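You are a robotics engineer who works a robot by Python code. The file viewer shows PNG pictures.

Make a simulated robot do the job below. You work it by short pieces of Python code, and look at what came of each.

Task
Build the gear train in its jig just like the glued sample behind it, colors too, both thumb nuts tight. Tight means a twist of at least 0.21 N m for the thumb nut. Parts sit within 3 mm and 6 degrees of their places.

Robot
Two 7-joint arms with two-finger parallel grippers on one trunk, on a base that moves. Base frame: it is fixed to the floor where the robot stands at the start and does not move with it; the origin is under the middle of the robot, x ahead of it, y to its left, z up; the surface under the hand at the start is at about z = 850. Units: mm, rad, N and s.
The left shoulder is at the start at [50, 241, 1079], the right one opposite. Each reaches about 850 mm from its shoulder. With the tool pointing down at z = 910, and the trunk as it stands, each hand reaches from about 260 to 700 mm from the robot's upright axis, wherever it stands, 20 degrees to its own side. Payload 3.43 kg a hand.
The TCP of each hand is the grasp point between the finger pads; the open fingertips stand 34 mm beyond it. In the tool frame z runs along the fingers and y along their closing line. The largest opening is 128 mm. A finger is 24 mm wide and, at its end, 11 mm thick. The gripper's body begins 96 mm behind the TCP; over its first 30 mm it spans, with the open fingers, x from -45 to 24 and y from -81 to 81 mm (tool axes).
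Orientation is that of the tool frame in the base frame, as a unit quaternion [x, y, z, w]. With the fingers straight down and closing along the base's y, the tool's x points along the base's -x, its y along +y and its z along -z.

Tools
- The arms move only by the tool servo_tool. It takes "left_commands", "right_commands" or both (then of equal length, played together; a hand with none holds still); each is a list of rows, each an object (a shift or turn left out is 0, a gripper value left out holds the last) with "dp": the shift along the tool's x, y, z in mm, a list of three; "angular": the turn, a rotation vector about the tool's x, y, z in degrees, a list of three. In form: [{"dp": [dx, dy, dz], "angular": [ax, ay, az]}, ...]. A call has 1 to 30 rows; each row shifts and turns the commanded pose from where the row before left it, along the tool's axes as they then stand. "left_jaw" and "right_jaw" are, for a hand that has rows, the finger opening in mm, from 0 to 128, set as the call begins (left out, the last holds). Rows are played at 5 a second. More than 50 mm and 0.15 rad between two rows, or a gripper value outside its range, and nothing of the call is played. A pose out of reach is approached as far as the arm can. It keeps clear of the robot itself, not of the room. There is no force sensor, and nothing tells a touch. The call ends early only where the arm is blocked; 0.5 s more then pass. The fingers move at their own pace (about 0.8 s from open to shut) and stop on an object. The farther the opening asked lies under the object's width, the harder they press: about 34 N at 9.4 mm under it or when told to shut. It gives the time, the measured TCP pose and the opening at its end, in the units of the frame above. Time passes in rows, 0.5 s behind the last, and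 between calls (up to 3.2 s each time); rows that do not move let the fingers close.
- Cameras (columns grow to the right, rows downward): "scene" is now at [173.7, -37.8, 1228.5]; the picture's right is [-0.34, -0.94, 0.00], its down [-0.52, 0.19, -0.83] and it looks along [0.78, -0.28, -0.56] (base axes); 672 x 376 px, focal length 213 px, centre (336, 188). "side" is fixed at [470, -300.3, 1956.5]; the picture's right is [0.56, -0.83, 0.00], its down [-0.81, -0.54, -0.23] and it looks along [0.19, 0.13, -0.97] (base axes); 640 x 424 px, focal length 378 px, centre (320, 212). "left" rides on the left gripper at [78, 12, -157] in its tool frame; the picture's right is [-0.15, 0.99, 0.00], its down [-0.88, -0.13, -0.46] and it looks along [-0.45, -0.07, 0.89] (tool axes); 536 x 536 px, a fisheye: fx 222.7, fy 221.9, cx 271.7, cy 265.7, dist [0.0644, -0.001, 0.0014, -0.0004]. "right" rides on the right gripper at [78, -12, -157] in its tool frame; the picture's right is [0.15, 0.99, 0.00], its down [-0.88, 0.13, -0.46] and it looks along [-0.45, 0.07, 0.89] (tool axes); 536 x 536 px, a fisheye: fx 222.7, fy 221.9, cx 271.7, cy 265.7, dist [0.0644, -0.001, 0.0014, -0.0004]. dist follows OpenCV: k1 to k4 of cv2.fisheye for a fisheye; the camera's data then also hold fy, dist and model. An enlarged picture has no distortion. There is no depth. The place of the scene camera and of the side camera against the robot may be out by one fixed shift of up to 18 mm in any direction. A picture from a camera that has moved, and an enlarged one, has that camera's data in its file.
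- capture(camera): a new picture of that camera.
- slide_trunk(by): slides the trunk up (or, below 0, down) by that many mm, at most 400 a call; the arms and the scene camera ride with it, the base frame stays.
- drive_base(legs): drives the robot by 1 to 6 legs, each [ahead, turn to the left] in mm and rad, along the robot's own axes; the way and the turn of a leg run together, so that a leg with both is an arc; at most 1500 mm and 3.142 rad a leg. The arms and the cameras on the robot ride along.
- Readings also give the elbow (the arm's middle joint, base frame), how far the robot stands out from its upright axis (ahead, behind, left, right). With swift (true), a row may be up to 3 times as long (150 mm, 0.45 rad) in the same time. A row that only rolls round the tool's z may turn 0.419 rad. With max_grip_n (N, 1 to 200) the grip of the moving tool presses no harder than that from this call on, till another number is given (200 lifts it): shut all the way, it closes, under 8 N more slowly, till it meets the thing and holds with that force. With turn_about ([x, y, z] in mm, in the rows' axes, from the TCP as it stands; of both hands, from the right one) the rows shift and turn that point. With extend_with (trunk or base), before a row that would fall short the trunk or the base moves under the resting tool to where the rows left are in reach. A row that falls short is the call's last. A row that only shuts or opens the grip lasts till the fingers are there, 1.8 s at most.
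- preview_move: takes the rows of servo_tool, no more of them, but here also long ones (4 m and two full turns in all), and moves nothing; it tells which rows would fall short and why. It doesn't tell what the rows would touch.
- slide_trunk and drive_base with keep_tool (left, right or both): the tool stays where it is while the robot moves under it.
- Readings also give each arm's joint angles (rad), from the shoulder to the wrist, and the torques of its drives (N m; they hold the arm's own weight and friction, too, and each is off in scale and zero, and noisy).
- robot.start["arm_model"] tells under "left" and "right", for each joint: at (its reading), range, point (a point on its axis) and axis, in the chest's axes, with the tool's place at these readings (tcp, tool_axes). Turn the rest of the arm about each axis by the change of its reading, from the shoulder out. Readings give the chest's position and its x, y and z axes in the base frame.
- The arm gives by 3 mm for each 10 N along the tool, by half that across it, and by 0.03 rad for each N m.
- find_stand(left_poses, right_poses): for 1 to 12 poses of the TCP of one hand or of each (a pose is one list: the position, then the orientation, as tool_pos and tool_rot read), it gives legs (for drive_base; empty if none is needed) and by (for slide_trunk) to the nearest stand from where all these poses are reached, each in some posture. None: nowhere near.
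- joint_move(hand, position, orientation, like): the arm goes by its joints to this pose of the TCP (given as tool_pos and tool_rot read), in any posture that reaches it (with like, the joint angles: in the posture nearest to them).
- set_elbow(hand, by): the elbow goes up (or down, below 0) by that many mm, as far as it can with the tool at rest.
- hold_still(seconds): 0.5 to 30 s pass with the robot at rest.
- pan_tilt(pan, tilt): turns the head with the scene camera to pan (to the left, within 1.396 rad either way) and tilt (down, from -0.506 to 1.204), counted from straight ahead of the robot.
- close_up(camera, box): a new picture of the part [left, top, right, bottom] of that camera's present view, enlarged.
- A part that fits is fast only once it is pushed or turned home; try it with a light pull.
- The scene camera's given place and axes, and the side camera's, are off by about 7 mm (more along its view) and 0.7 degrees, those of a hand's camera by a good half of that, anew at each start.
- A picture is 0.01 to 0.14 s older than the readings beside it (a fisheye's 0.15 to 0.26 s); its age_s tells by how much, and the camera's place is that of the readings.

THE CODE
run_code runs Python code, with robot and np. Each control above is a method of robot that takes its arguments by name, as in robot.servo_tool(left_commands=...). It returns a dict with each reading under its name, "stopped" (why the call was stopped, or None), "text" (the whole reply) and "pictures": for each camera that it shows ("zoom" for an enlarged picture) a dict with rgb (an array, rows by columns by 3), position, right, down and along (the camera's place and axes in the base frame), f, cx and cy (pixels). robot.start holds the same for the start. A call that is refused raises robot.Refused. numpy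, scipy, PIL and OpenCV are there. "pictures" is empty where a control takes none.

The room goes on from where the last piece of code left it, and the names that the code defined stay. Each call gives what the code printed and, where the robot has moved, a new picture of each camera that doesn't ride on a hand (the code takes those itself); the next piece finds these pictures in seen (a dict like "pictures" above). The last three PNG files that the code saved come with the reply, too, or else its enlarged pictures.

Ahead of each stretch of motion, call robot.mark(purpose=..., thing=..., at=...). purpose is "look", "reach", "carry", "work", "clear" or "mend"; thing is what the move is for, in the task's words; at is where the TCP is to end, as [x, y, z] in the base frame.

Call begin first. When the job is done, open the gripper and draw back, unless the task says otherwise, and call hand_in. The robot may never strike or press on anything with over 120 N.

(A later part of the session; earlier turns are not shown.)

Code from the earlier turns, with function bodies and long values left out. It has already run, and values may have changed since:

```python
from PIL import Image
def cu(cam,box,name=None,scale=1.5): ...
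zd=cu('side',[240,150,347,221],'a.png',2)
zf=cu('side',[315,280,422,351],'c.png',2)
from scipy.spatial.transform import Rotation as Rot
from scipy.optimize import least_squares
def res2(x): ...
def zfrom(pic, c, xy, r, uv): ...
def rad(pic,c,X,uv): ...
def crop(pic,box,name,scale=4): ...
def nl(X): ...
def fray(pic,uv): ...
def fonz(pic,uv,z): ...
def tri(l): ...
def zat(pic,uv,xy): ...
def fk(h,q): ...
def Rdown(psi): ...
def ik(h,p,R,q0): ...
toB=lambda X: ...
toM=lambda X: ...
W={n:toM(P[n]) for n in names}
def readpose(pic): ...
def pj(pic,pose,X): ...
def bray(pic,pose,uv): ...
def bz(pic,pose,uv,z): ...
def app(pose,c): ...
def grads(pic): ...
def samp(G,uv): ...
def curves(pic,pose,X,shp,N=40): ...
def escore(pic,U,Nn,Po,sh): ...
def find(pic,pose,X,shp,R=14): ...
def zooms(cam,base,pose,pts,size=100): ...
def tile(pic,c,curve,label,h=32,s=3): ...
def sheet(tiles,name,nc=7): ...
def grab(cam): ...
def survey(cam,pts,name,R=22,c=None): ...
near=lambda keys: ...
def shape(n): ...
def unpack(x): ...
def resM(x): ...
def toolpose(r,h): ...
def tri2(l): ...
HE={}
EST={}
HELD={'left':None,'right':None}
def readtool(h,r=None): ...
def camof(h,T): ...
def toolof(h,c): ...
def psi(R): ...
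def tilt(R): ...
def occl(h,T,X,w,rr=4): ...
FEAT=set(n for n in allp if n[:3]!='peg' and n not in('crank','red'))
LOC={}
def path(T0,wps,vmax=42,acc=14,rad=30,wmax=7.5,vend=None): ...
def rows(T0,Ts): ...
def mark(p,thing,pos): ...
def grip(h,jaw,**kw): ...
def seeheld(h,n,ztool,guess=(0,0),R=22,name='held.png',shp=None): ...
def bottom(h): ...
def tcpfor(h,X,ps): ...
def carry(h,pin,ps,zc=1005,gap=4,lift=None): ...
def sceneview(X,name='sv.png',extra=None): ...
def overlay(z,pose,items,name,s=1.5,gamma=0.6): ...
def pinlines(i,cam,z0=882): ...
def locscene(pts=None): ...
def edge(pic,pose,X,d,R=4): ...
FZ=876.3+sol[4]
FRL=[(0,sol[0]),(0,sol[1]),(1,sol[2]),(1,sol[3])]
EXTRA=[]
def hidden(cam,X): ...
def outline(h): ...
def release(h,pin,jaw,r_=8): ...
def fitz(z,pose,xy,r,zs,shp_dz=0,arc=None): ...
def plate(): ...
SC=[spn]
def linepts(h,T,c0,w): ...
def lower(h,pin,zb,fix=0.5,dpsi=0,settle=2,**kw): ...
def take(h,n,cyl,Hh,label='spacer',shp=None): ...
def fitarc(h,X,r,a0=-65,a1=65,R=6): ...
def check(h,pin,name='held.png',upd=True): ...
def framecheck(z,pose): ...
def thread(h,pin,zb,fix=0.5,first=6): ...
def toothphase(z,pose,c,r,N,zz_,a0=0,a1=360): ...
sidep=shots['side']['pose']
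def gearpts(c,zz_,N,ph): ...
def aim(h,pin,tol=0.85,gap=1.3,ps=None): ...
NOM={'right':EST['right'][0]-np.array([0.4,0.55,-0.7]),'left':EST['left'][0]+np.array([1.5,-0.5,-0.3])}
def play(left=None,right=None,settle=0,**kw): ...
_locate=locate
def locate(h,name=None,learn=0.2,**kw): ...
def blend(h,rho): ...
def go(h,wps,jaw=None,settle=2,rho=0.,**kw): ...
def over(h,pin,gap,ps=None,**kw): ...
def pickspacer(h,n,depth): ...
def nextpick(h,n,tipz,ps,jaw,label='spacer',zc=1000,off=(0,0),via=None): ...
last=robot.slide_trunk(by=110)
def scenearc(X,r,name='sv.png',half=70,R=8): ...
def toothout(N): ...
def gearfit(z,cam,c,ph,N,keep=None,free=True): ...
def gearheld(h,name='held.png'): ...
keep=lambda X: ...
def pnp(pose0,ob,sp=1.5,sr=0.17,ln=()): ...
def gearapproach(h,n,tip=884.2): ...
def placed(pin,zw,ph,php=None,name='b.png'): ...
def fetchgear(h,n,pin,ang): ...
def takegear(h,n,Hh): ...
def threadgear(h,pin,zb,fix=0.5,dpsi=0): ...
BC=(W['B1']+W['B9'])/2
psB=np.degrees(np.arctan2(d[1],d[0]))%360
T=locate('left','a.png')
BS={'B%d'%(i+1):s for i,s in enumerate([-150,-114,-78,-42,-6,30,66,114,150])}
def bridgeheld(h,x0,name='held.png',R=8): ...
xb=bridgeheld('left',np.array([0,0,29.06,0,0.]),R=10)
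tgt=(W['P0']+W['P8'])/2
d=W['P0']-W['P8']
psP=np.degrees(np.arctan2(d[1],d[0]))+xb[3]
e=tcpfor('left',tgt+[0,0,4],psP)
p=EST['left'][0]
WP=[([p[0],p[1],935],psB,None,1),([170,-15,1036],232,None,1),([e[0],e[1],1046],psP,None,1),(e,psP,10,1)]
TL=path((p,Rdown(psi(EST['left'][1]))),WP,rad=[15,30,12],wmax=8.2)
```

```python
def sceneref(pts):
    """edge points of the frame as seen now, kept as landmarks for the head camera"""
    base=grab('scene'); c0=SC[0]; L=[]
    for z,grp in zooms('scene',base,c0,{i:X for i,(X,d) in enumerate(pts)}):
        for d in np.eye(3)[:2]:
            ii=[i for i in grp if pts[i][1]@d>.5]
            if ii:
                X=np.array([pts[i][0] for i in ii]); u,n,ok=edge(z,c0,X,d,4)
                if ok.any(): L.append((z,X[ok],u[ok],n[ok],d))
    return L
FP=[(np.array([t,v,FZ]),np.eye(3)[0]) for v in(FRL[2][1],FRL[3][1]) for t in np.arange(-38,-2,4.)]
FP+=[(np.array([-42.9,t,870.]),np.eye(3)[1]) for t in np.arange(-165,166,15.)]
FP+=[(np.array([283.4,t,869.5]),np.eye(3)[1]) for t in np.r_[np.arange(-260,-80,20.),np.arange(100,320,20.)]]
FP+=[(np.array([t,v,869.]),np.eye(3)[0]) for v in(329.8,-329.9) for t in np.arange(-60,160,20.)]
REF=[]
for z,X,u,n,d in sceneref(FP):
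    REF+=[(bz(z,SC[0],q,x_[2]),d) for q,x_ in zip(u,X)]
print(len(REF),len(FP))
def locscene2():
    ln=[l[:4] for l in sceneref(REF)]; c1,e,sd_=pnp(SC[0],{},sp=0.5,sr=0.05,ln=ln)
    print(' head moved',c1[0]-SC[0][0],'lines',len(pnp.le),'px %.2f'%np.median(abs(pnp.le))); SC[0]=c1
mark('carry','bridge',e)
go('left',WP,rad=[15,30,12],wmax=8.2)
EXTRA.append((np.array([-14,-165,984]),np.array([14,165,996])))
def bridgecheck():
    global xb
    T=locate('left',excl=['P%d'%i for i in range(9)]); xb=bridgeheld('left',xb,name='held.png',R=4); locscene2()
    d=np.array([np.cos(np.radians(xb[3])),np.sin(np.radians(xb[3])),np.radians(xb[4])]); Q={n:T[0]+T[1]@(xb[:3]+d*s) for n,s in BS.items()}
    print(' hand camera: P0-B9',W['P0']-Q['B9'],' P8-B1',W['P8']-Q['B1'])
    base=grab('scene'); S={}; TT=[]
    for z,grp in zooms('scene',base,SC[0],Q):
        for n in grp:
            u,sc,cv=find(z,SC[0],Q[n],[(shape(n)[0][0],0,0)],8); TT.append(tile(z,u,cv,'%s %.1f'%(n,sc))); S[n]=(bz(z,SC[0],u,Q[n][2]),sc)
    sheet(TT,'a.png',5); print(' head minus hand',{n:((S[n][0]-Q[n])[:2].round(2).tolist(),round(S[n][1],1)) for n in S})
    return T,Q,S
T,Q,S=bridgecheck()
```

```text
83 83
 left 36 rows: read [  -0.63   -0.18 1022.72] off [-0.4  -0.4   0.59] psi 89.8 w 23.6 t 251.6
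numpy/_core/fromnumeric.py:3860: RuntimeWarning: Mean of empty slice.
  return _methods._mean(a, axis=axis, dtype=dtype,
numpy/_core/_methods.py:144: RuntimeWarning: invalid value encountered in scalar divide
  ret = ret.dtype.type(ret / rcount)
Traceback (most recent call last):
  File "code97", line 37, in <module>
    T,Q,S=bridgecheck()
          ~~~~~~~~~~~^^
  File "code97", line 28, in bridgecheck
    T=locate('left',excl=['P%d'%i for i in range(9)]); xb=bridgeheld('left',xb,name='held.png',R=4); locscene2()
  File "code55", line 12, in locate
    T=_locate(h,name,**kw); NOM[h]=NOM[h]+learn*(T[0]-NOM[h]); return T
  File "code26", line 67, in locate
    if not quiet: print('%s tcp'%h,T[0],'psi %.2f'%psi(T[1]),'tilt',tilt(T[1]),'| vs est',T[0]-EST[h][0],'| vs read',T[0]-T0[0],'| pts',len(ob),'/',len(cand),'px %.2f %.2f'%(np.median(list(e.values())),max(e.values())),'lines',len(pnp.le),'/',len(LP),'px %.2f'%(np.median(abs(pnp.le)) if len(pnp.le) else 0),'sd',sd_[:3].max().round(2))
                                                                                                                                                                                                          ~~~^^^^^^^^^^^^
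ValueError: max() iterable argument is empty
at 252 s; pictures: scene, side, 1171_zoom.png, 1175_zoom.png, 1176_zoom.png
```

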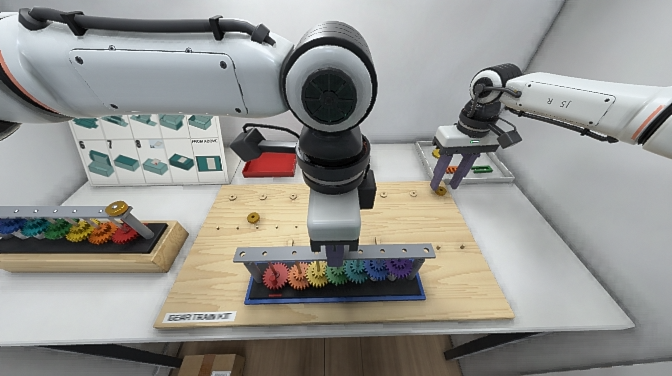

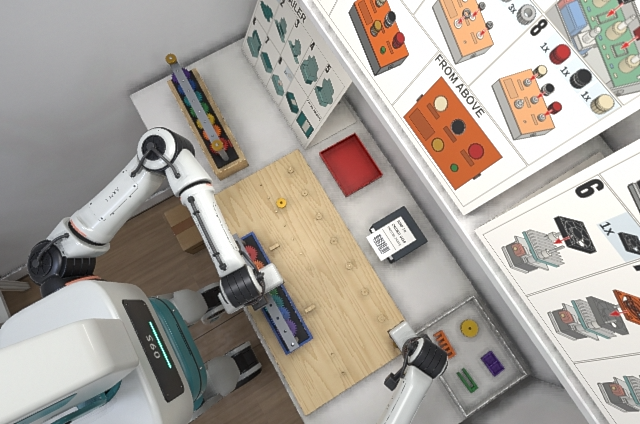

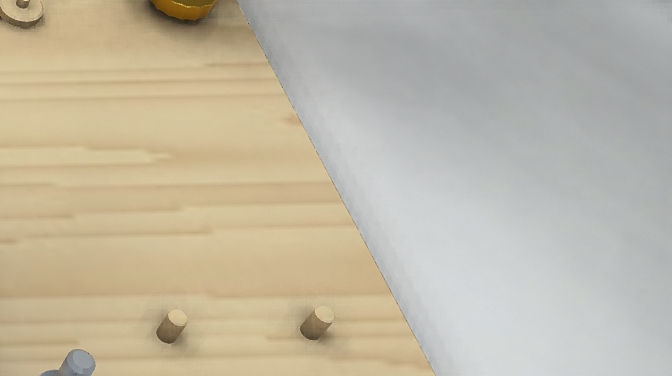

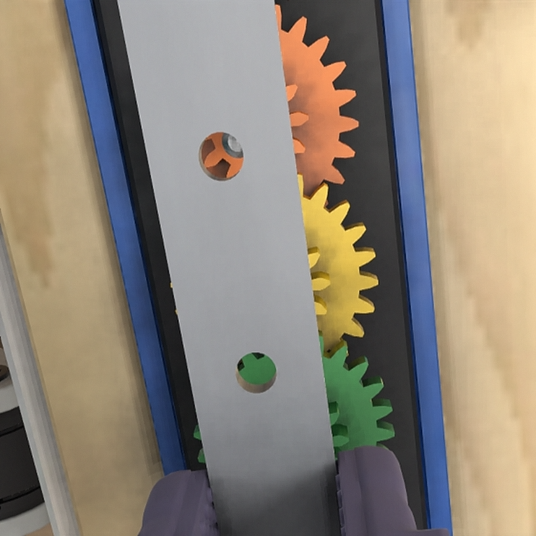

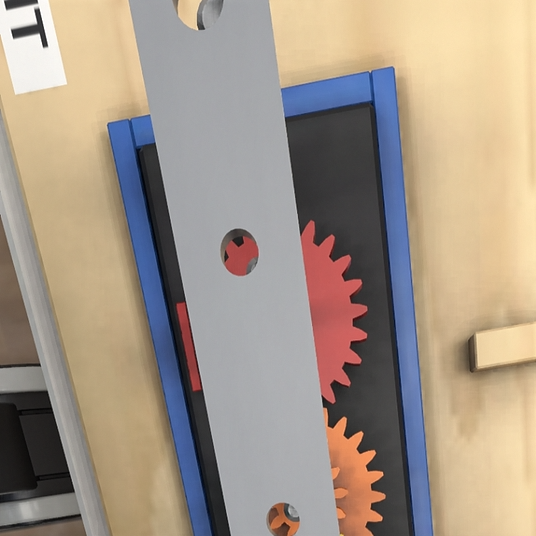

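```python
def linepts(h,T,c0,w):
    tip=T[0]+34*T[1][:,2]; out=[]
    for ax,v in FRL:
        if (c0[0][ax]-v)*np.sign(v)>-1: continue
        for t in (np.arange(-165,166,11.) if ax==0 else np.arange(-39,40,6.)):
            X=np.zeros(3); X[ax]=v; X[1-ax]=t; X[2]=FZ; out.append((X,np.eye(3)[1-ax]))
    if tip[0]>100 or abs(tip[1])>200:
        for ax,v,z_ in [(0,283.4,869.5),(1,329.8,869),(1,-329.9,868.5)]:
            if (c0[0][ax]-v)*np.sign(v)>-1: continue
            for t in (np.arange(-320,321,25.) if ax==0 else np.arange(-60,276,25.)):
                X=np.zeros(3); X[ax]=v; X[1-ax]=t; X[2]=z_; out.append((X,np.eye(3)[1-ax]))
    return [(X,d) for X,d in out if np.linalg.norm((X-tip)[:2])<190 and ((X-c0[0])@c0[1])[2]>0.65*np.linalg.norm(X-c0[0]) and not occl(h,T,X,w) and not hidden(c0,X)]
def locate(h,name=None,learn=0.2,**kw):
    E=EST[h]; T=_locate(h,name,quiet=True,**kw); NOM[h]=NOM[h]+learn*(T[0]-NOM[h])
    print('%s tcp'%h,T[0],'psi %.2f'%psi(T[1]),'tilt',tilt(T[1]),'| vs est',T[0]-E[0],'| vs read',T[0]-readtool(h)[0],'| pts',list(LOC[h]['ob']),'lines',len(pnp.le),'px %.2f'%(np.median(abs(pnp.le)) if len(pnp.le) else 0)); return T
T,Q,S=bridgecheck()
```

```text
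left tcp [  -1.18   -0.56 1023.16] psi 89.79 tilt [-0.2  -0.08] | vs est [-0.95 -0.78  1.03] | vs read [-0.55 -0.38  0.44] | pts [] lines 43 px 0.06
 bridge in tool [-0.03 -0.03 29.23 -0.21 -0.18] res px 0.08 0.39
 head moved [ 0.09  0.08 -0.43] lines 80 px 0.12
 hand camera: P0-B9 [  1.48   0.85 -11.23]  P8-B1 [  0.56   0.85 -10.7 ]
 head minus hand {'B1': ([-0.79, 0.32], np.float64(4.6)), 'B2': ([-0.71, 0.21], np.float64(5.0)), 'B3': ([-0.68, 0.1], np.float64(4.9)), 'B4': ([-0.66, -0.01], np.float64(5.0)), 'B5': ([2.75, 0.59], np.float64(0.7)), 'B6': ([-0.62, -0.21], np.float64(2.1)), 'B7': ([-0.53, -0.31], np.float64(5.1)), 'B8': ([-0.46, -0.4], np.float64(5.2)), 'B9': ([-0.42, -0.49], np.float64(5.2))}
at 252 s; pictures: held.png, a.png
```

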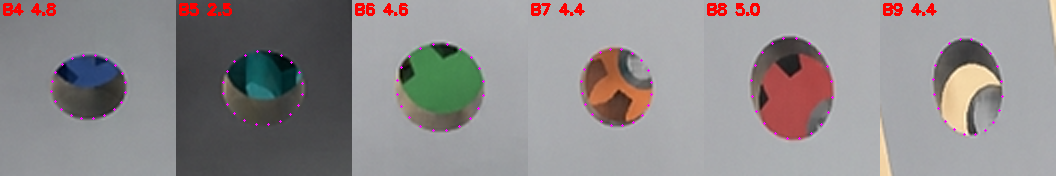

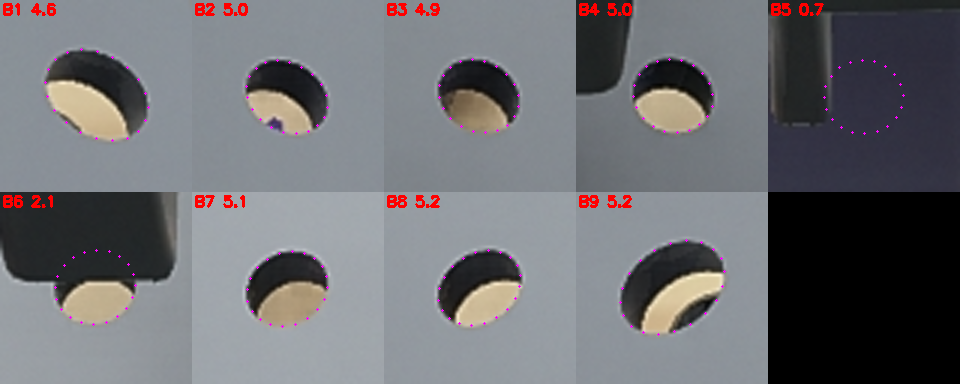

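```python
HELD['left']['top']=xb[:3].copy()
T=EST['left']
go('left',[(T[0]+[1.2,0.9,-3.2],psi(T[1])-0.12)],rho=0.55,vmax=6,acc=4)
T,Q,S=bridgecheck()
```

```text
left 4 rows: read [   1.      0.59 1021.62] off [0.97 0.26 1.66] psi 89.3 w 23.6 t 252.5
left tcp [   0.44    0.67 1020.75] psi 89.30 tilt [-0.02 -0.04] | vs est [0.42 0.33 0.79] | vs read [-0.56  0.07 -0.87] | pts [] lines 43 px 0.19
 bridge in tool [-0.02 -0.03 29.2  -0.2  -0.18] res px 0.08 0.32
 head moved [-0.01  0.02 -0.  ] lines 81 px 0.12
 hand camera: P0-B9 [-1.49 -0.4  -8.97]  P8-B1 [ 0.13 -0.41 -8.22]
 head minus hand {'B1': ([-0.38, 0.23], np.float64(4.9)), 'B2': ([-0.33, 0.22], np.float64(5.1)), 'B3': ([-0.25, 0.18], np.float64(5.1)), 'B4': ([-0.31, 0.17], np.float64(5.0)), 'B5': ([2.81, 1.97], np.float64(0.5)), 'B6': ([-0.33, -0.03], np.float64(2.3)), 'B7': ([-0.16, -0.03], np.float64(5.3)), 'B8': ([-0.11, -0.17], np.float64(5.3)), 'B9': ([-0.13, -0.25], np.float64(4.9))}
at 253 s; pictures: scene, side, held.png, a.png
```

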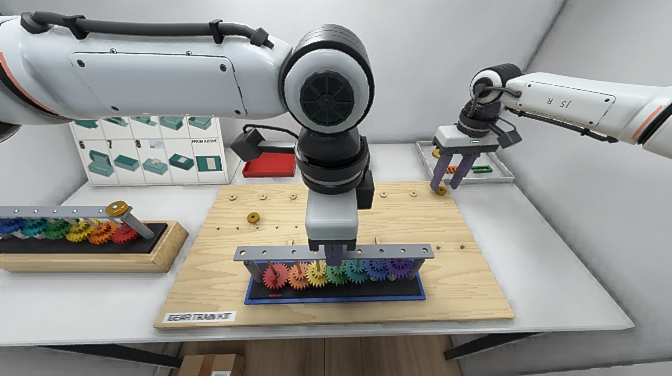

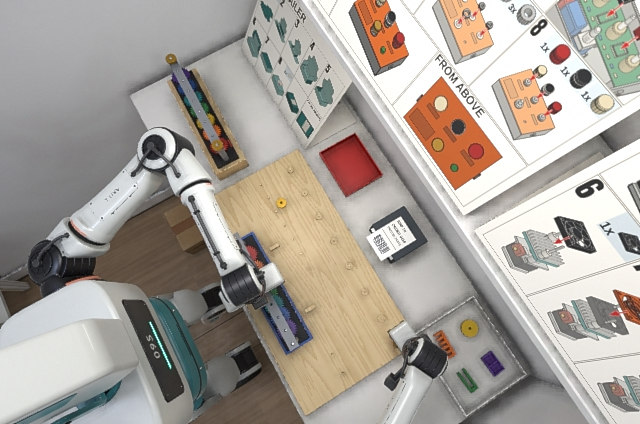

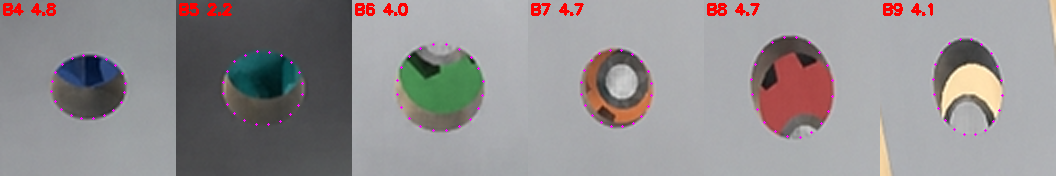

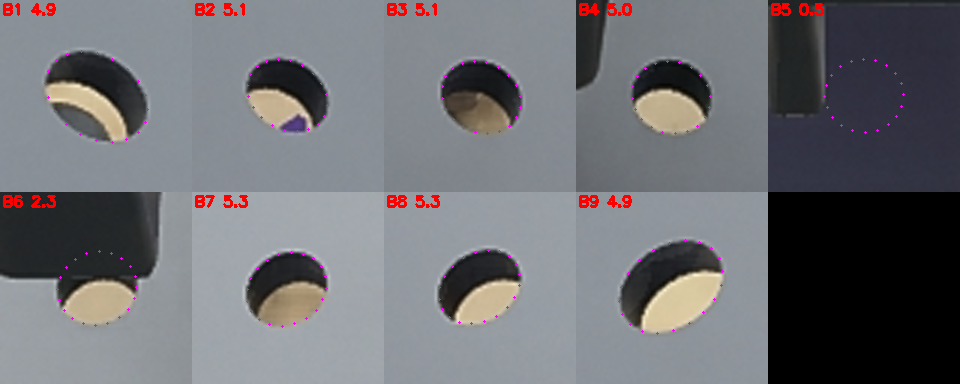

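```python
T=EST['left']
go('left',[(T[0]+[-0.55,-0.4,-1.3],psi(T[1])+0.15)],rho=0.7,vmax=6,acc=4)
T,Q,S=bridgecheck()
```

```text
left 4 rows: read [   1.04    0.5  1018.82] off [ 1.15  0.24 -0.63] psi 89.3 w 23.6 t 253.4
left tcp [   0.85    0.53 1018.6 ] psi 89.31 tilt [-0.07  0.02] | vs est [ 0.95  0.26 -0.85] | vs read [-0.19  0.02 -0.22] | pts [] lines 43 px 0.12
 bridge in tool [-0.02 -0.03 29.21 -0.2  -0.18] res px 0.06 0.33
 head moved [-0.04  0.03 -0.02] lines 82 px 0.12
 hand camera: P0-B9 [-1.86 -0.29 -6.95]  P8-B1 [-0.25 -0.3  -5.92]
 head minus hand {'B1': ([-0.38, 0.38], np.float64(5.1)), 'B2': ([-0.34, 0.33], np.float64(5.2)), 'B3': ([-0.38, 0.31], np.float64(5.0)), 'B4': ([-0.41, 0.28], np.float64(4.9)), 'B5': ([2.81, 2.14], np.float64(0.5)), 'B6': ([2.72, -1.82], np.float64(2.3)), 'B7': ([-0.31, 0.12], np.float64(5.3)), 'B8': ([-0.31, 0.04], np.float64(5.2)), 'B9': ([-0.29, -0.04], np.float64(4.6))}
at 253 s; pictures: scene, side, held.png, a.png
```

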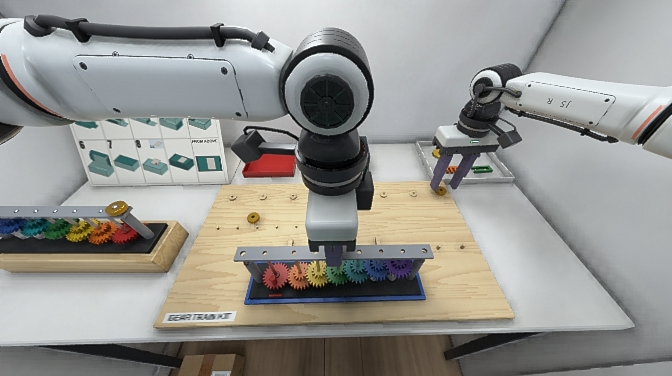

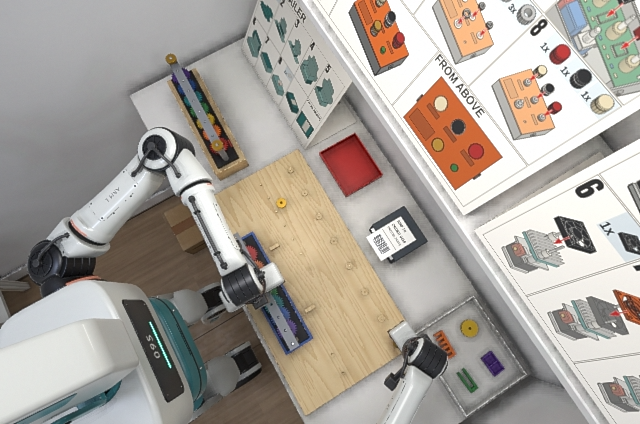

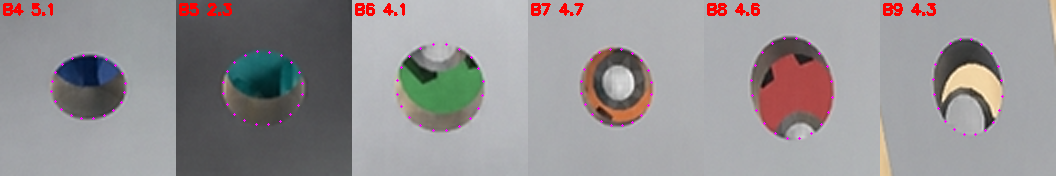

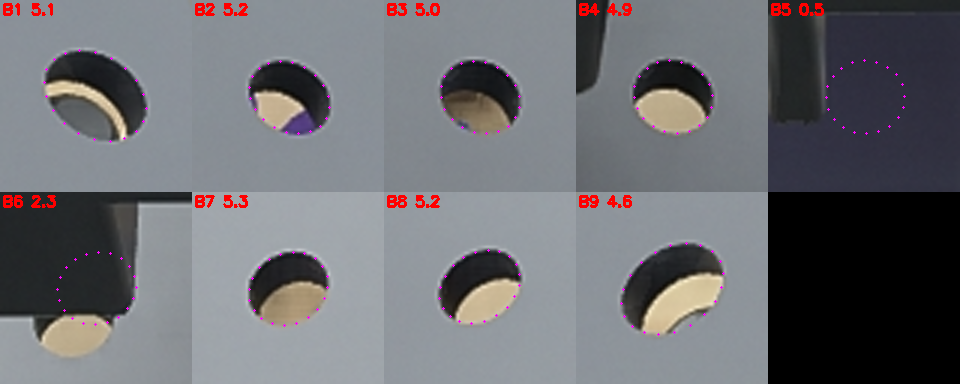

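```python
T=EST['left']; T0=(T[0],Rdown(psi(T[1]))); EST['left']=T0
play(left=[(T0[0]+np.array([-0.9,-0.25,0])*f,Rdown(psi(T[1])+0.24*f)) for f in(0.3,0.7,1)],settle=2)
T,Q,S=bridgecheck()
```

```text
left 5 rows: read [  -0.29   -1.35 1018.62] off [-0.24 -1.62  0.02] psi 89.9 w 23.6 t 254.5
left tcp [  -0.32   -0.94 1018.06] psi 89.80 tilt [-0.19  0.06] | vs est [-0.26 -1.22 -0.54] | vs read [-0.02  0.41 -0.55] | pts [] lines 43 px 0.10
 bridge in tool [-0.02 -0.02 29.2  -0.19 -0.18] res px 0.09 0.37
 head moved [-0.    0.08 -0.48] lines 79 px 0.10
 hand camera: P0-B9 [ 0.59  1.15 -6.53]  P8-B1 [-0.28  1.15 -5.28]
 head minus hand {'B1': ([-0.22, 0.28], np.float64(5.0)), 'B2': ([-0.23, 0.27], np.float64(5.1)), 'B3': ([-0.23, 0.34], np.float64(4.7)), 'B4': ([-0.3, 0.36], np.float64(4.9)), 'B5': ([2.79, 1.34], np.float64(0.8)), 'B6': ([-0.42, 0.26], np.float64(1.7)), 'B7': ([-0.34, 0.27], np.float64(5.1)), 'B8': ([-0.34, 0.21], np.float64(5.2)), 'B9': ([-0.36, 0.07], np.float64(4.8))}
at 255 s; pictures: scene, side, held.png, a.png
```

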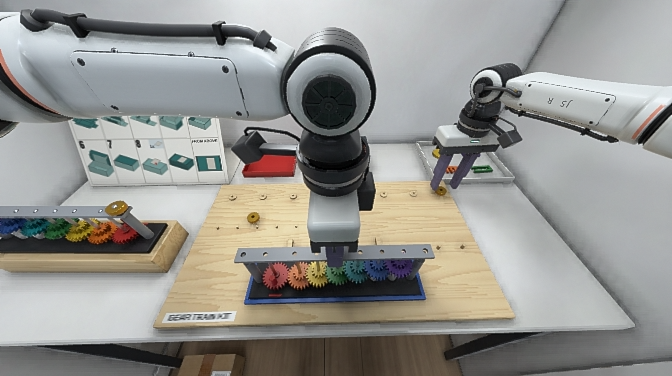

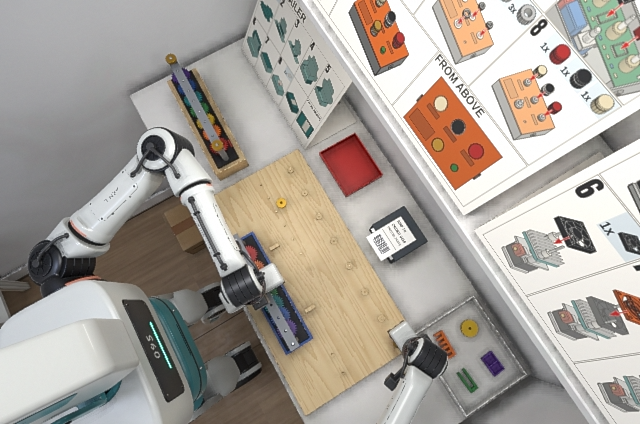

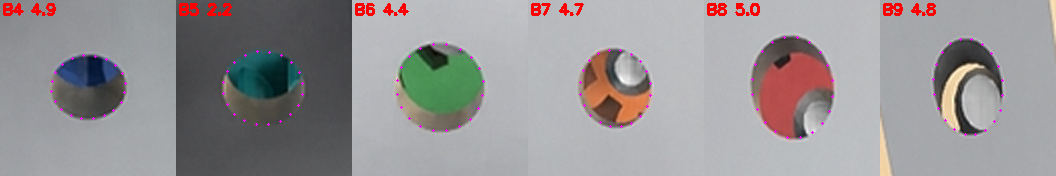

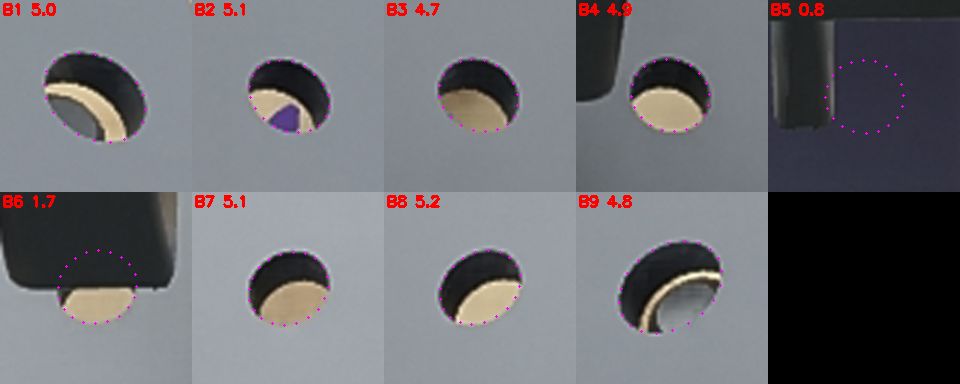

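```python
T=EST['left']; T0=(T[0],Rdown(psi(T[1]))); EST['left']=T0
mark('carry','bridge',[0,0,997])
play(left=[(T0[0]+np.array([0.25*f,0.7*f,-dz]),Rdown(psi(T[1])-0.05*f)) for f,dz in[(0.6,0.6),(1,2),(1,4),(1,6)]],settle=2)
EXTRA[:]=[(np.array([-14,-165,960]),np.array([14,165,990]))]
T,Q,S=bridgecheck(); print(last['left_joint torques'])
```

```text
left 6 rows: read [   0.23    0.12 1013.22] off [0.29 0.36 1.15] psi 89.9 w 23.6 t 255.8
left tcp [  -0.07    0.42 1013.2 ] psi 89.78 tilt [-0.11  0.03] | vs est [-0.    0.66  1.14] | vs read [-0.3   0.3  -0.02] | pts [] lines 43 px 0.15
 bridge in tool [-0.   -0.03 29.21 -0.19 -0.15] res px 0.11 1.04
 head moved [-0.03 -0.11 -0.06] lines 80 px 0.12
 hand camera: P0-B9 [ 0.26 -0.21 -1.51]  P8-B1 [-0.54 -0.21 -0.55]
 head minus hand {'B1': ([-0.34, 0.46], np.float64(5.4)), 'B2': ([-0.33, 0.47], np.float64(5.7)), 'B3': ([-0.3, 0.46], np.float64(4.7)), 'B4': ([-0.34, 0.46], np.float64(4.8)), 'B5': ([2.45, 1.91], np.float64(0.6)), 'B6': ([1.16, -2.41], np.float64(2.5)), 'B7': ([-0.3, 0.33], np.float64(5.1)), 'B8': ([-0.36, 0.2], np.float64(5.1)), 'B9': ([-0.36, 0.07], np.float64(5.5))}
[12.33, 0.99, 6.13, -2.14, -0.01, -0.21, 0.05]
at 256 s; pictures: scene, side, held.png, a.png
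```

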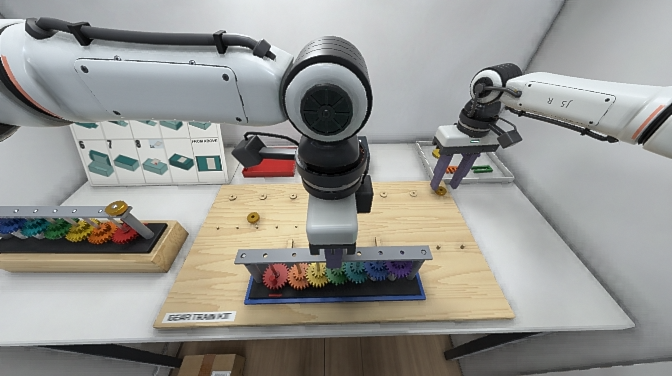

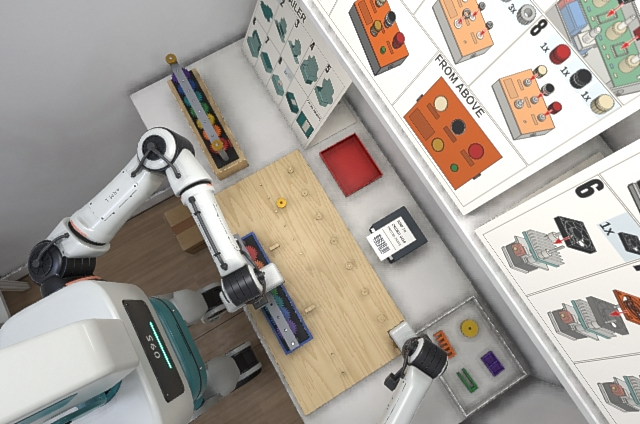

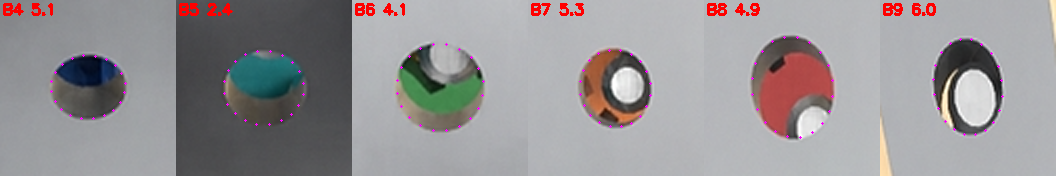

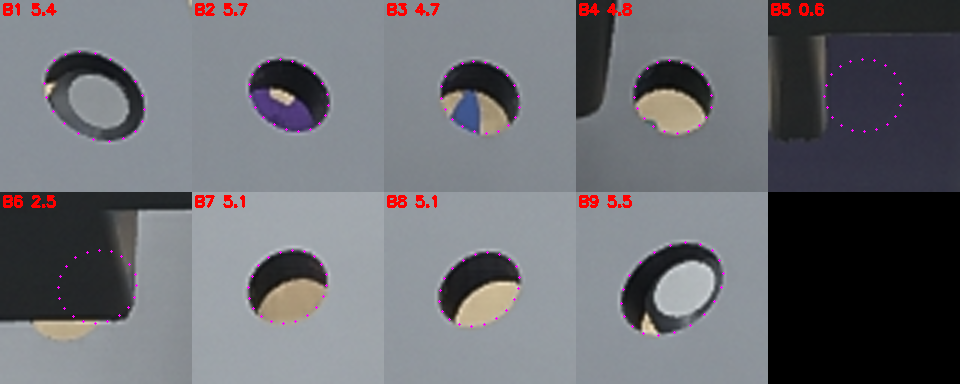

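```python
T=EST['left']; T0=(T[0],Rdown(psi(T[1]))); EST['left']=T0
play(left=path(T0,[(T0[0]+[-0.1,-0.2,-16.8],None)],vmax=4,acc=3),settle=2)
Ecmd=EST['left']; T,Q,S=bridgecheck(); print('top of bridge',Q['B9'][2],Q['B1'][2],last['left_joint torques'])
```

```text
left 8 rows: read [  1.13   0.55 997.02] off [1.3  0.33 0.62] psi 89.9 w 23.6 t 257.5
left tcp [  0.16   0.63 997.19] psi 89.80 tilt [-0.08 -0.13] | vs est [0.33 0.41 0.79] | vs read [-0.97  0.08  0.17] | pts [] lines 41 px 0.10
 bridge in tool [-0.05 -0.05 29.28 -0.17 -0.24] res px 0.13 1.15
 head moved [-0.16  0.15  0.06] lines 82 px 0.11
 hand camera: P0-B9 [ 0.03 -0.29 14.75]  P8-B1 [-0.73 -0.29 15.35]
 head minus hand {'B1': ([-0.14, 0.25], np.float64(3.2)), 'B2': ([-0.16, 0.26], np.float64(5.0)), 'B3': ([-0.2, 0.29], np.float64(4.9)), 'B4': ([-0.16, 0.23], np.float64(3.9)), 'B5': ([0.13, 2.01], np.float64(1.0)), 'B6': ([-2.82, -2.35], np.float64(1.7)), 'B7': ([-0.29, 0.17], np.float64(5.6)), 'B8': ([-0.28, 0.06], np.float64(5.2)), 'B9': ([-0.33, -0.03], np.float64(2.7))}
top of bridge 968.2048203334629 967.6104604063421 [12.15, 1.6, 5.68, -0.92, -0.09, -0.07, 0.08]
at 258 s; pictures: scene, side, held.png, a.png
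```

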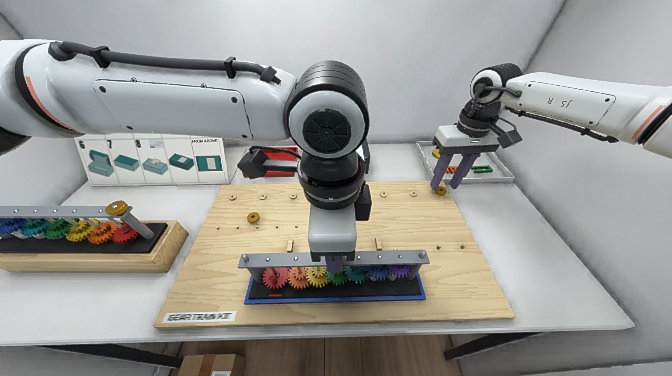

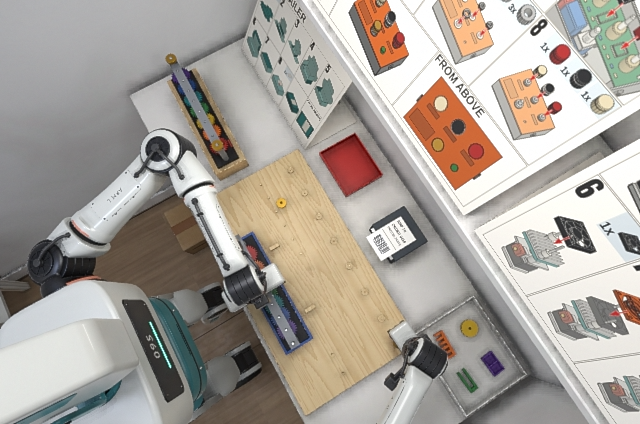

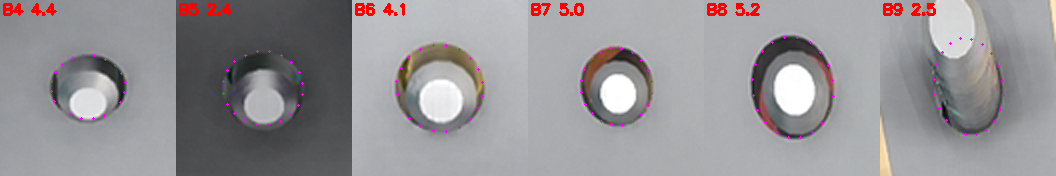

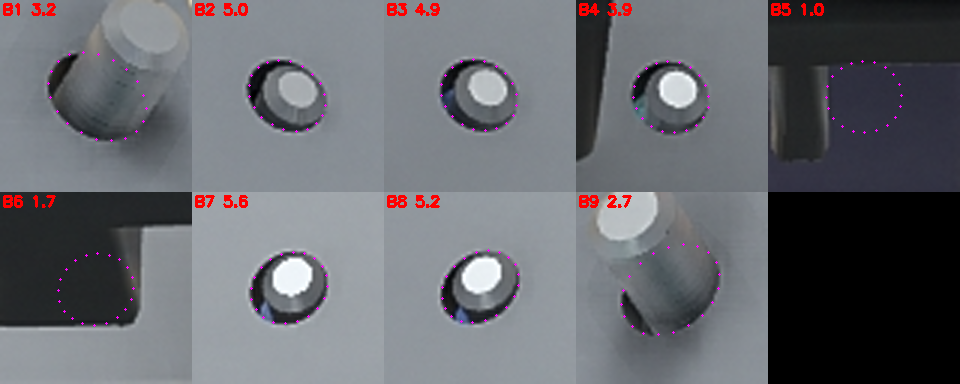

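```python
EST['left']=Ecmd
def flutes(z,pose,c):
    a=np.radians(np.arange(0,360,2.)); X=c+15*np.stack([np.cos(a),np.sin(a),0*a],1); D=np.stack([-np.sin(a),np.cos(a),0*a],1)
    u,n,ok=edge(z,pose,X,D,2.5); r=np.array([np.linalg.norm((bz(z,pose,q,c[2])-c)[:2]) for q in u]); r0=np.median(r[ok]); ok&=abs(r-r0)<.6
    f={N:((r-r0)*np.exp(1j*N*a))[ok].mean() for N in range(10,26)}; N=max(f,key=lambda k:abs(f[k])); return N,round(np.degrees(np.angle(f[N]))/N%(360/N),1),round(abs(f[N]),3),round(r0,2)
print(flutes(zd,sidep,W['nutA']),flutes(zf,sidep,W['nutB']))
T=locate('right',learn=0.3); Lc=LOC['right']; u=pj(Lc['base'],Lc['cam'],W['nutB']); z=cu('right',[int(u[0]-45),int(u[1]-45),int(u[0]+45),int(u[1]+45)],'a.png',1.5); print(flutes(z,Lc['cam'],W['nutB']))
print(last['left_joint angles'],last['right_joint angles'],last['chest position'])
ch=toM(last['chest position']); hd=np.degrees(last['robot x, y, heading'][2])+25.37; Rc=Rot.from_rotvec([0,0,np.radians(hd)]).as_matrix()
for h,X,pss in [('left',[0,150,1015],(270,90,-60)),('left',[155,203,910],(250,)),('right',[0,-150,1015],(240,90,-80))]:
    for ps in pss:
        q0=np.array(last[h+'_joint angles']); q0[6]=np.radians(ps-90)*(1 if h=='left' else -1); q,er=ik(h,Rc.T@(np.array(X)-ch),Rc.T@Rdown(ps),q0); print(h,X,ps,q,round(er,1))
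```

```text
(17, np.float64(12.6), np.float64(0.042), np.float64(14.19)) (16, np.float64(4.8), np.float64(0.078), np.float64(14.42))
right tcp [ 234.41 -300.74  928.06] psi 183.01 tilt [ 0.01 -0.27] | vs est [ 0.37 -0.78 -0.94] | vs read [ 0.25 -0.81  0.22] | pts ['nutB'] lines 11 px 0.10
(25, np.float64(7.2), np.float64(0.056), np.float64(14.87))
[1.782, 0.293, -1.637, 1.92, 1.759, -1.496, 0.051] [1.63, 0.6, -1.778, 1.073, -1.447, 1.443, -2.747] [102.1, -23.7, 1189.1]
left [0, 150, 1015] 270 [ 1.84  0.8  -1.64  2.19  1.79 -1.56  2.97] 0.0
left [0, 150, 1015] 90 [ 1.84  0.8  -1.64  2.19  1.79 -1.56 -0.17] 0.0
left [0, 150, 1015] -60 [ 1.84  0.8  -1.64  2.19  1.79 -1.56 -2.79] 0.0
left [155, 203, 910] 250 [ 1.64  0.71 -1.8   1.59  1.62 -1.38  2.12] 0.0
right [0, -150, 1015] 240 [ 1.83  0.74 -1.64  2.15 -1.35  1.56 -2.8 ] 0.0
right [0, -150, 1015] 90 [ 1.83  0.74 -1.64  2.15 -1.35  1.56 -0.18] 0.0
right [0, -150, 1015] -80 [ 1.83  0.74 -1.64  2.15 -1.35  1.56  2.78] 0.0
at 258 s; pictures: a.png
```

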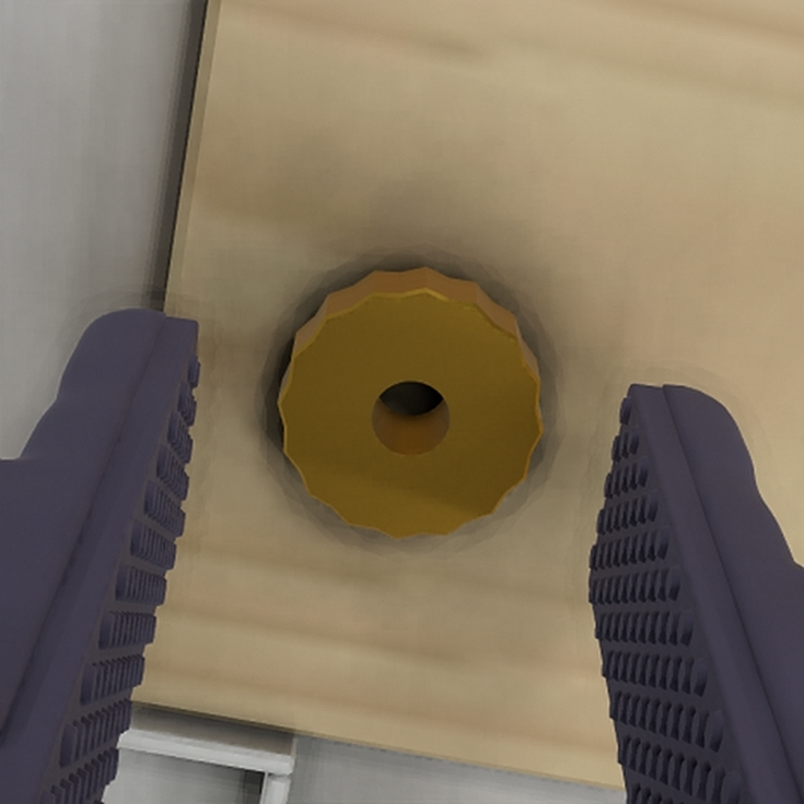

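```python
release('left','P4',44); EXTRA[:]=[(np.array([-13,-163,961]),np.array([13,163,968.3]))]
p=EST['left'][0]; e=np.array([*W['nutA'][:2],890+34]); mark('reach','thumb nut',e)
go('left',[([p[0],p[1],1032],None,25),([e[0],e[1],1005],225),(e,248,25)],rad=[12,35],wmax=8.2)
locscene2()
base=grab('scene'); po={}; TT=[]
for z,grp in zooms('scene',base,SC[0],{n:W[n] for n in W if n[0]=='P'}):
    for n in grp:
        u,sc,cv=find(z,SC[0],W[n],shape(n),6); po[n]=bz(z,SC[0],u,W[n][2]); TT.append(tile(z,u,cv,'%s %.1f'%(n,sc)))
print({n:(po[n]-W[n])[:2] for n in po}); sheet(TT,'a.png',5)
T=locate('left',learn=0.3); z=cu('scene',[235,225,435,320],'c.png',2)
```

```text
left 1 rows: read [  0.17   1.86 996.12] off [ 0.34  1.64 -0.28] psi 89.9 w 44.5 t 258.3
 left 29 rows: read [156.21 202.08 925.42] off [ 1.28 -0.57  1.42] psi 248.1 w 44.5 t 264.2
 head moved [ 0.16 -0.12 -0.43] lines 80 px 0.10
{'P0': array([-0.  , -0.21]), 'P1': array([ 0.03, -0.19]), 'P2': array([ 0.11, -0.09]), 'P3': array([ 0.04, -0.08]), 'P4': array([0.06, 0.  ]), 'P5': array([0.06, 0.02]), 'P6': array([-0.01,  0.09]), 'P7': array([0.02, 0.14]), 'P8': array([ 1.59, -1.41])}
left tcp [155.34 201.97 925.61] psi 248.13 tilt [-0.24  0.34] | vs est [ 0.4  -0.68  1.61] | vs read [-0.87 -0.11  0.19] | pts ['nutA'] lines 20 px 0.20
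at 264 s; pictures: scene, side, a.png, c.png
```

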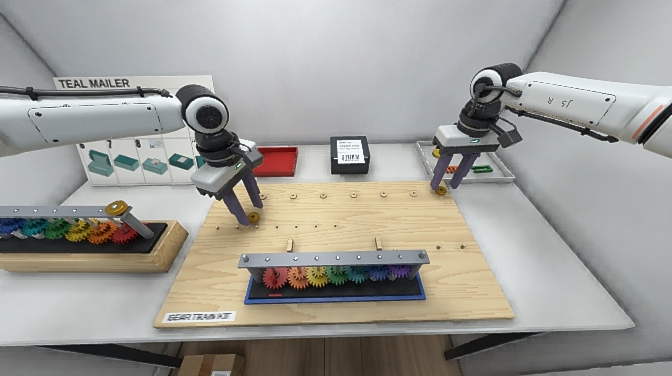

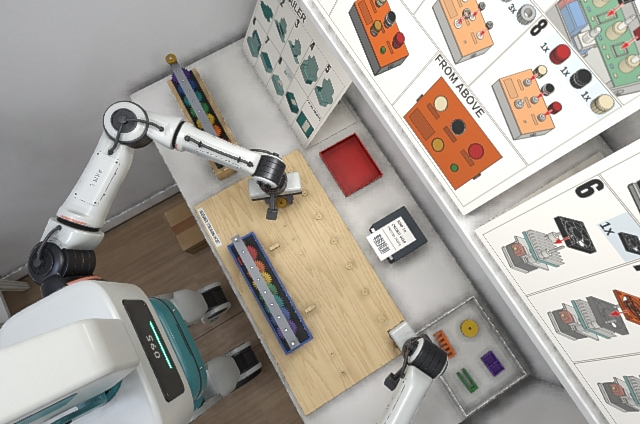

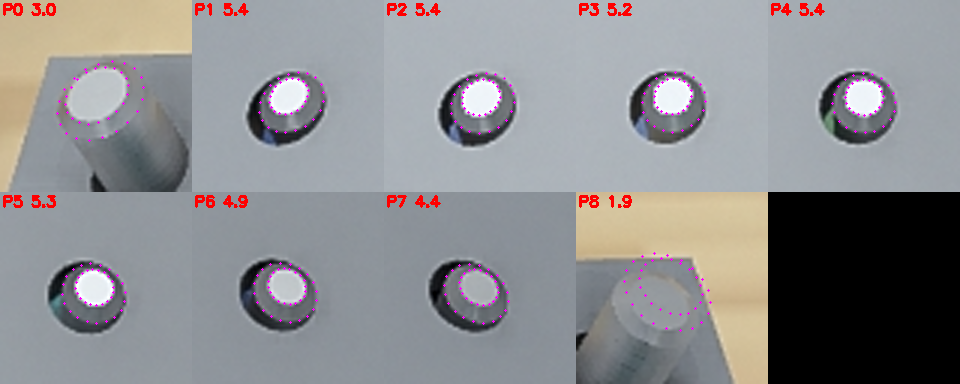

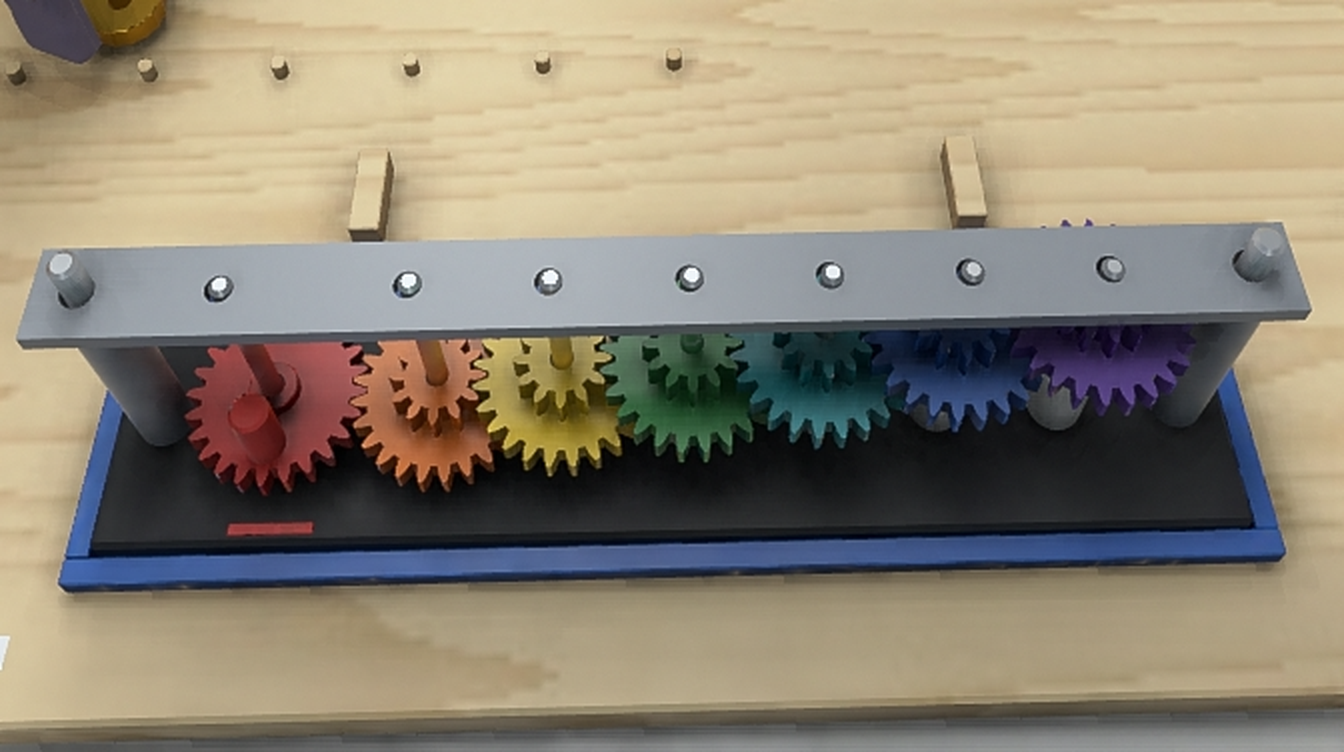

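```python
def picknut(h,n,ps):
    e=np.array([*W[n][:2],874.6+34]); mark('reach','thumb nut',e)
    go(h,[(e,ps)],vmax=10,acc=6,settle=0,rho=0.4); grip(h,0)
    T=locate(h); FEAT.discard(n); g=(W[n]-T[0])@T[1]; print('nut in tool',g)
    shp=[(4.25,0,0),(14.7,0,0)]
    HELD[h]=dict(n=n,top=g,cyl=[(15,0,9)],H=13,label='thumb nut',shp=shp,axis=np.array([0,0,1.]))
    HELD[h]['top']=seeheld(h,n,g[2],(g[0],0),shp=[(4.25,0,0)],R=8)
picknut('left','nutA',248)
```

```text
left 4 rows: read [155.27 204.29 908.42] off [ 0.34  1.64 -0.18] psi 248.1 w 44.5 t 265.3
 left 1 rows: read [153.78 203.47 908.82] off [-1.16  0.82  0.22] psi 247.9 w 28.5 t 266.4
left tcp [155.52 203.62 907.02] psi 247.85 tilt [-0.14  0.29] | vs est [ 0.59  0.97 -1.58] | vs read [ 1.75  0.15 -1.8 ] | pts ['nutA'] lines 16 px 0.17
nut in tool [ 1.22  0.08 24.21]
 held nutA [ 1.22  0.09 24.21] score 2.8
at 266 s; pictures: scene, side, held.png
```

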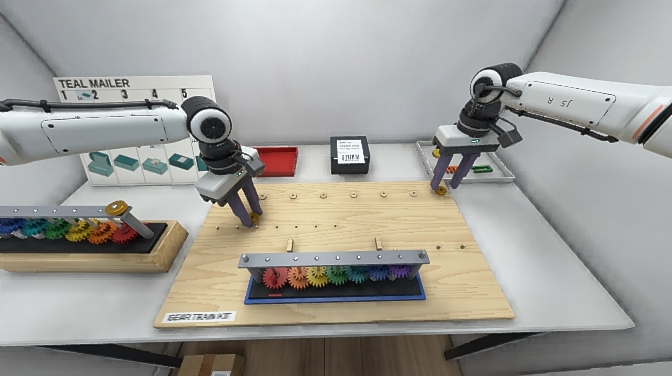

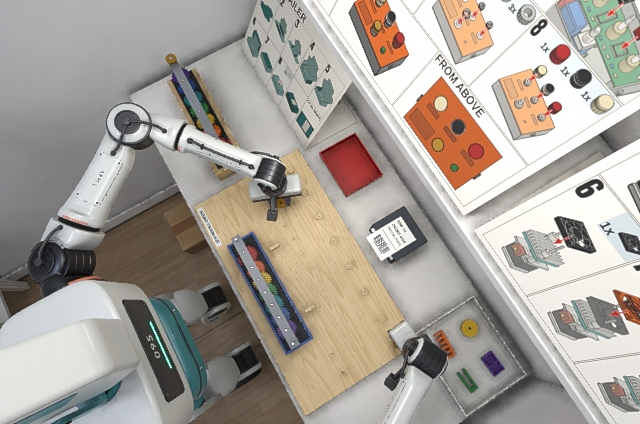

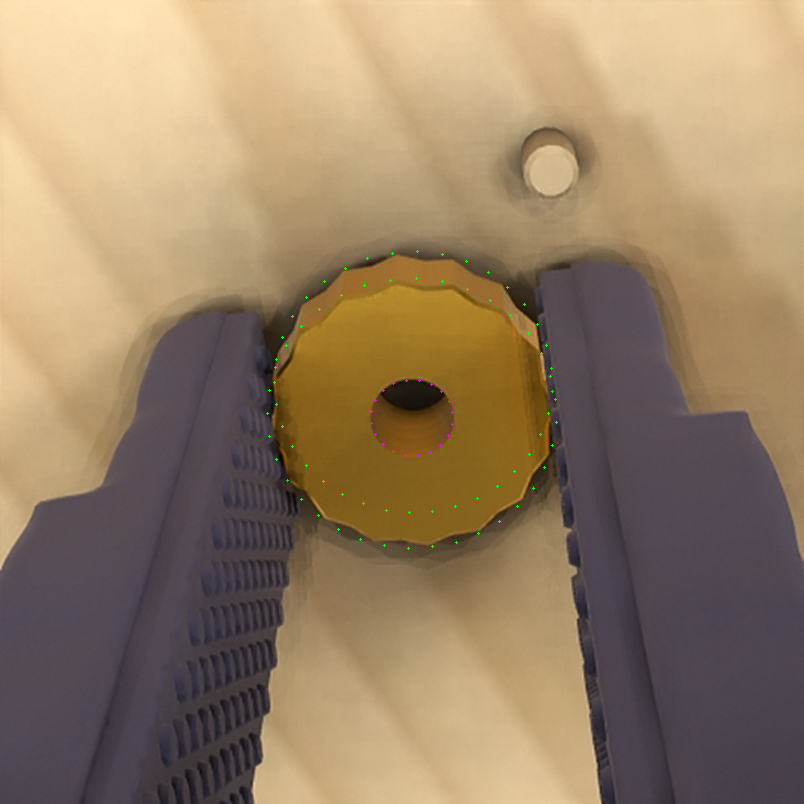

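```python
z=cu('scene',[235,125,435,320],'c.png',2)
r=robot.capture(camera='left'); Image.fromarray(r['pictures']['left']['rgb']).resize((1072,1072)).save('l.png')
r=robot.capture(camera='right'); Image.fromarray(r['pictures']['right']['rgb']).resize((1072,1072)).save('r.png')
```

```text
at 266 s; pictures: c.png, l.png, r.png
```

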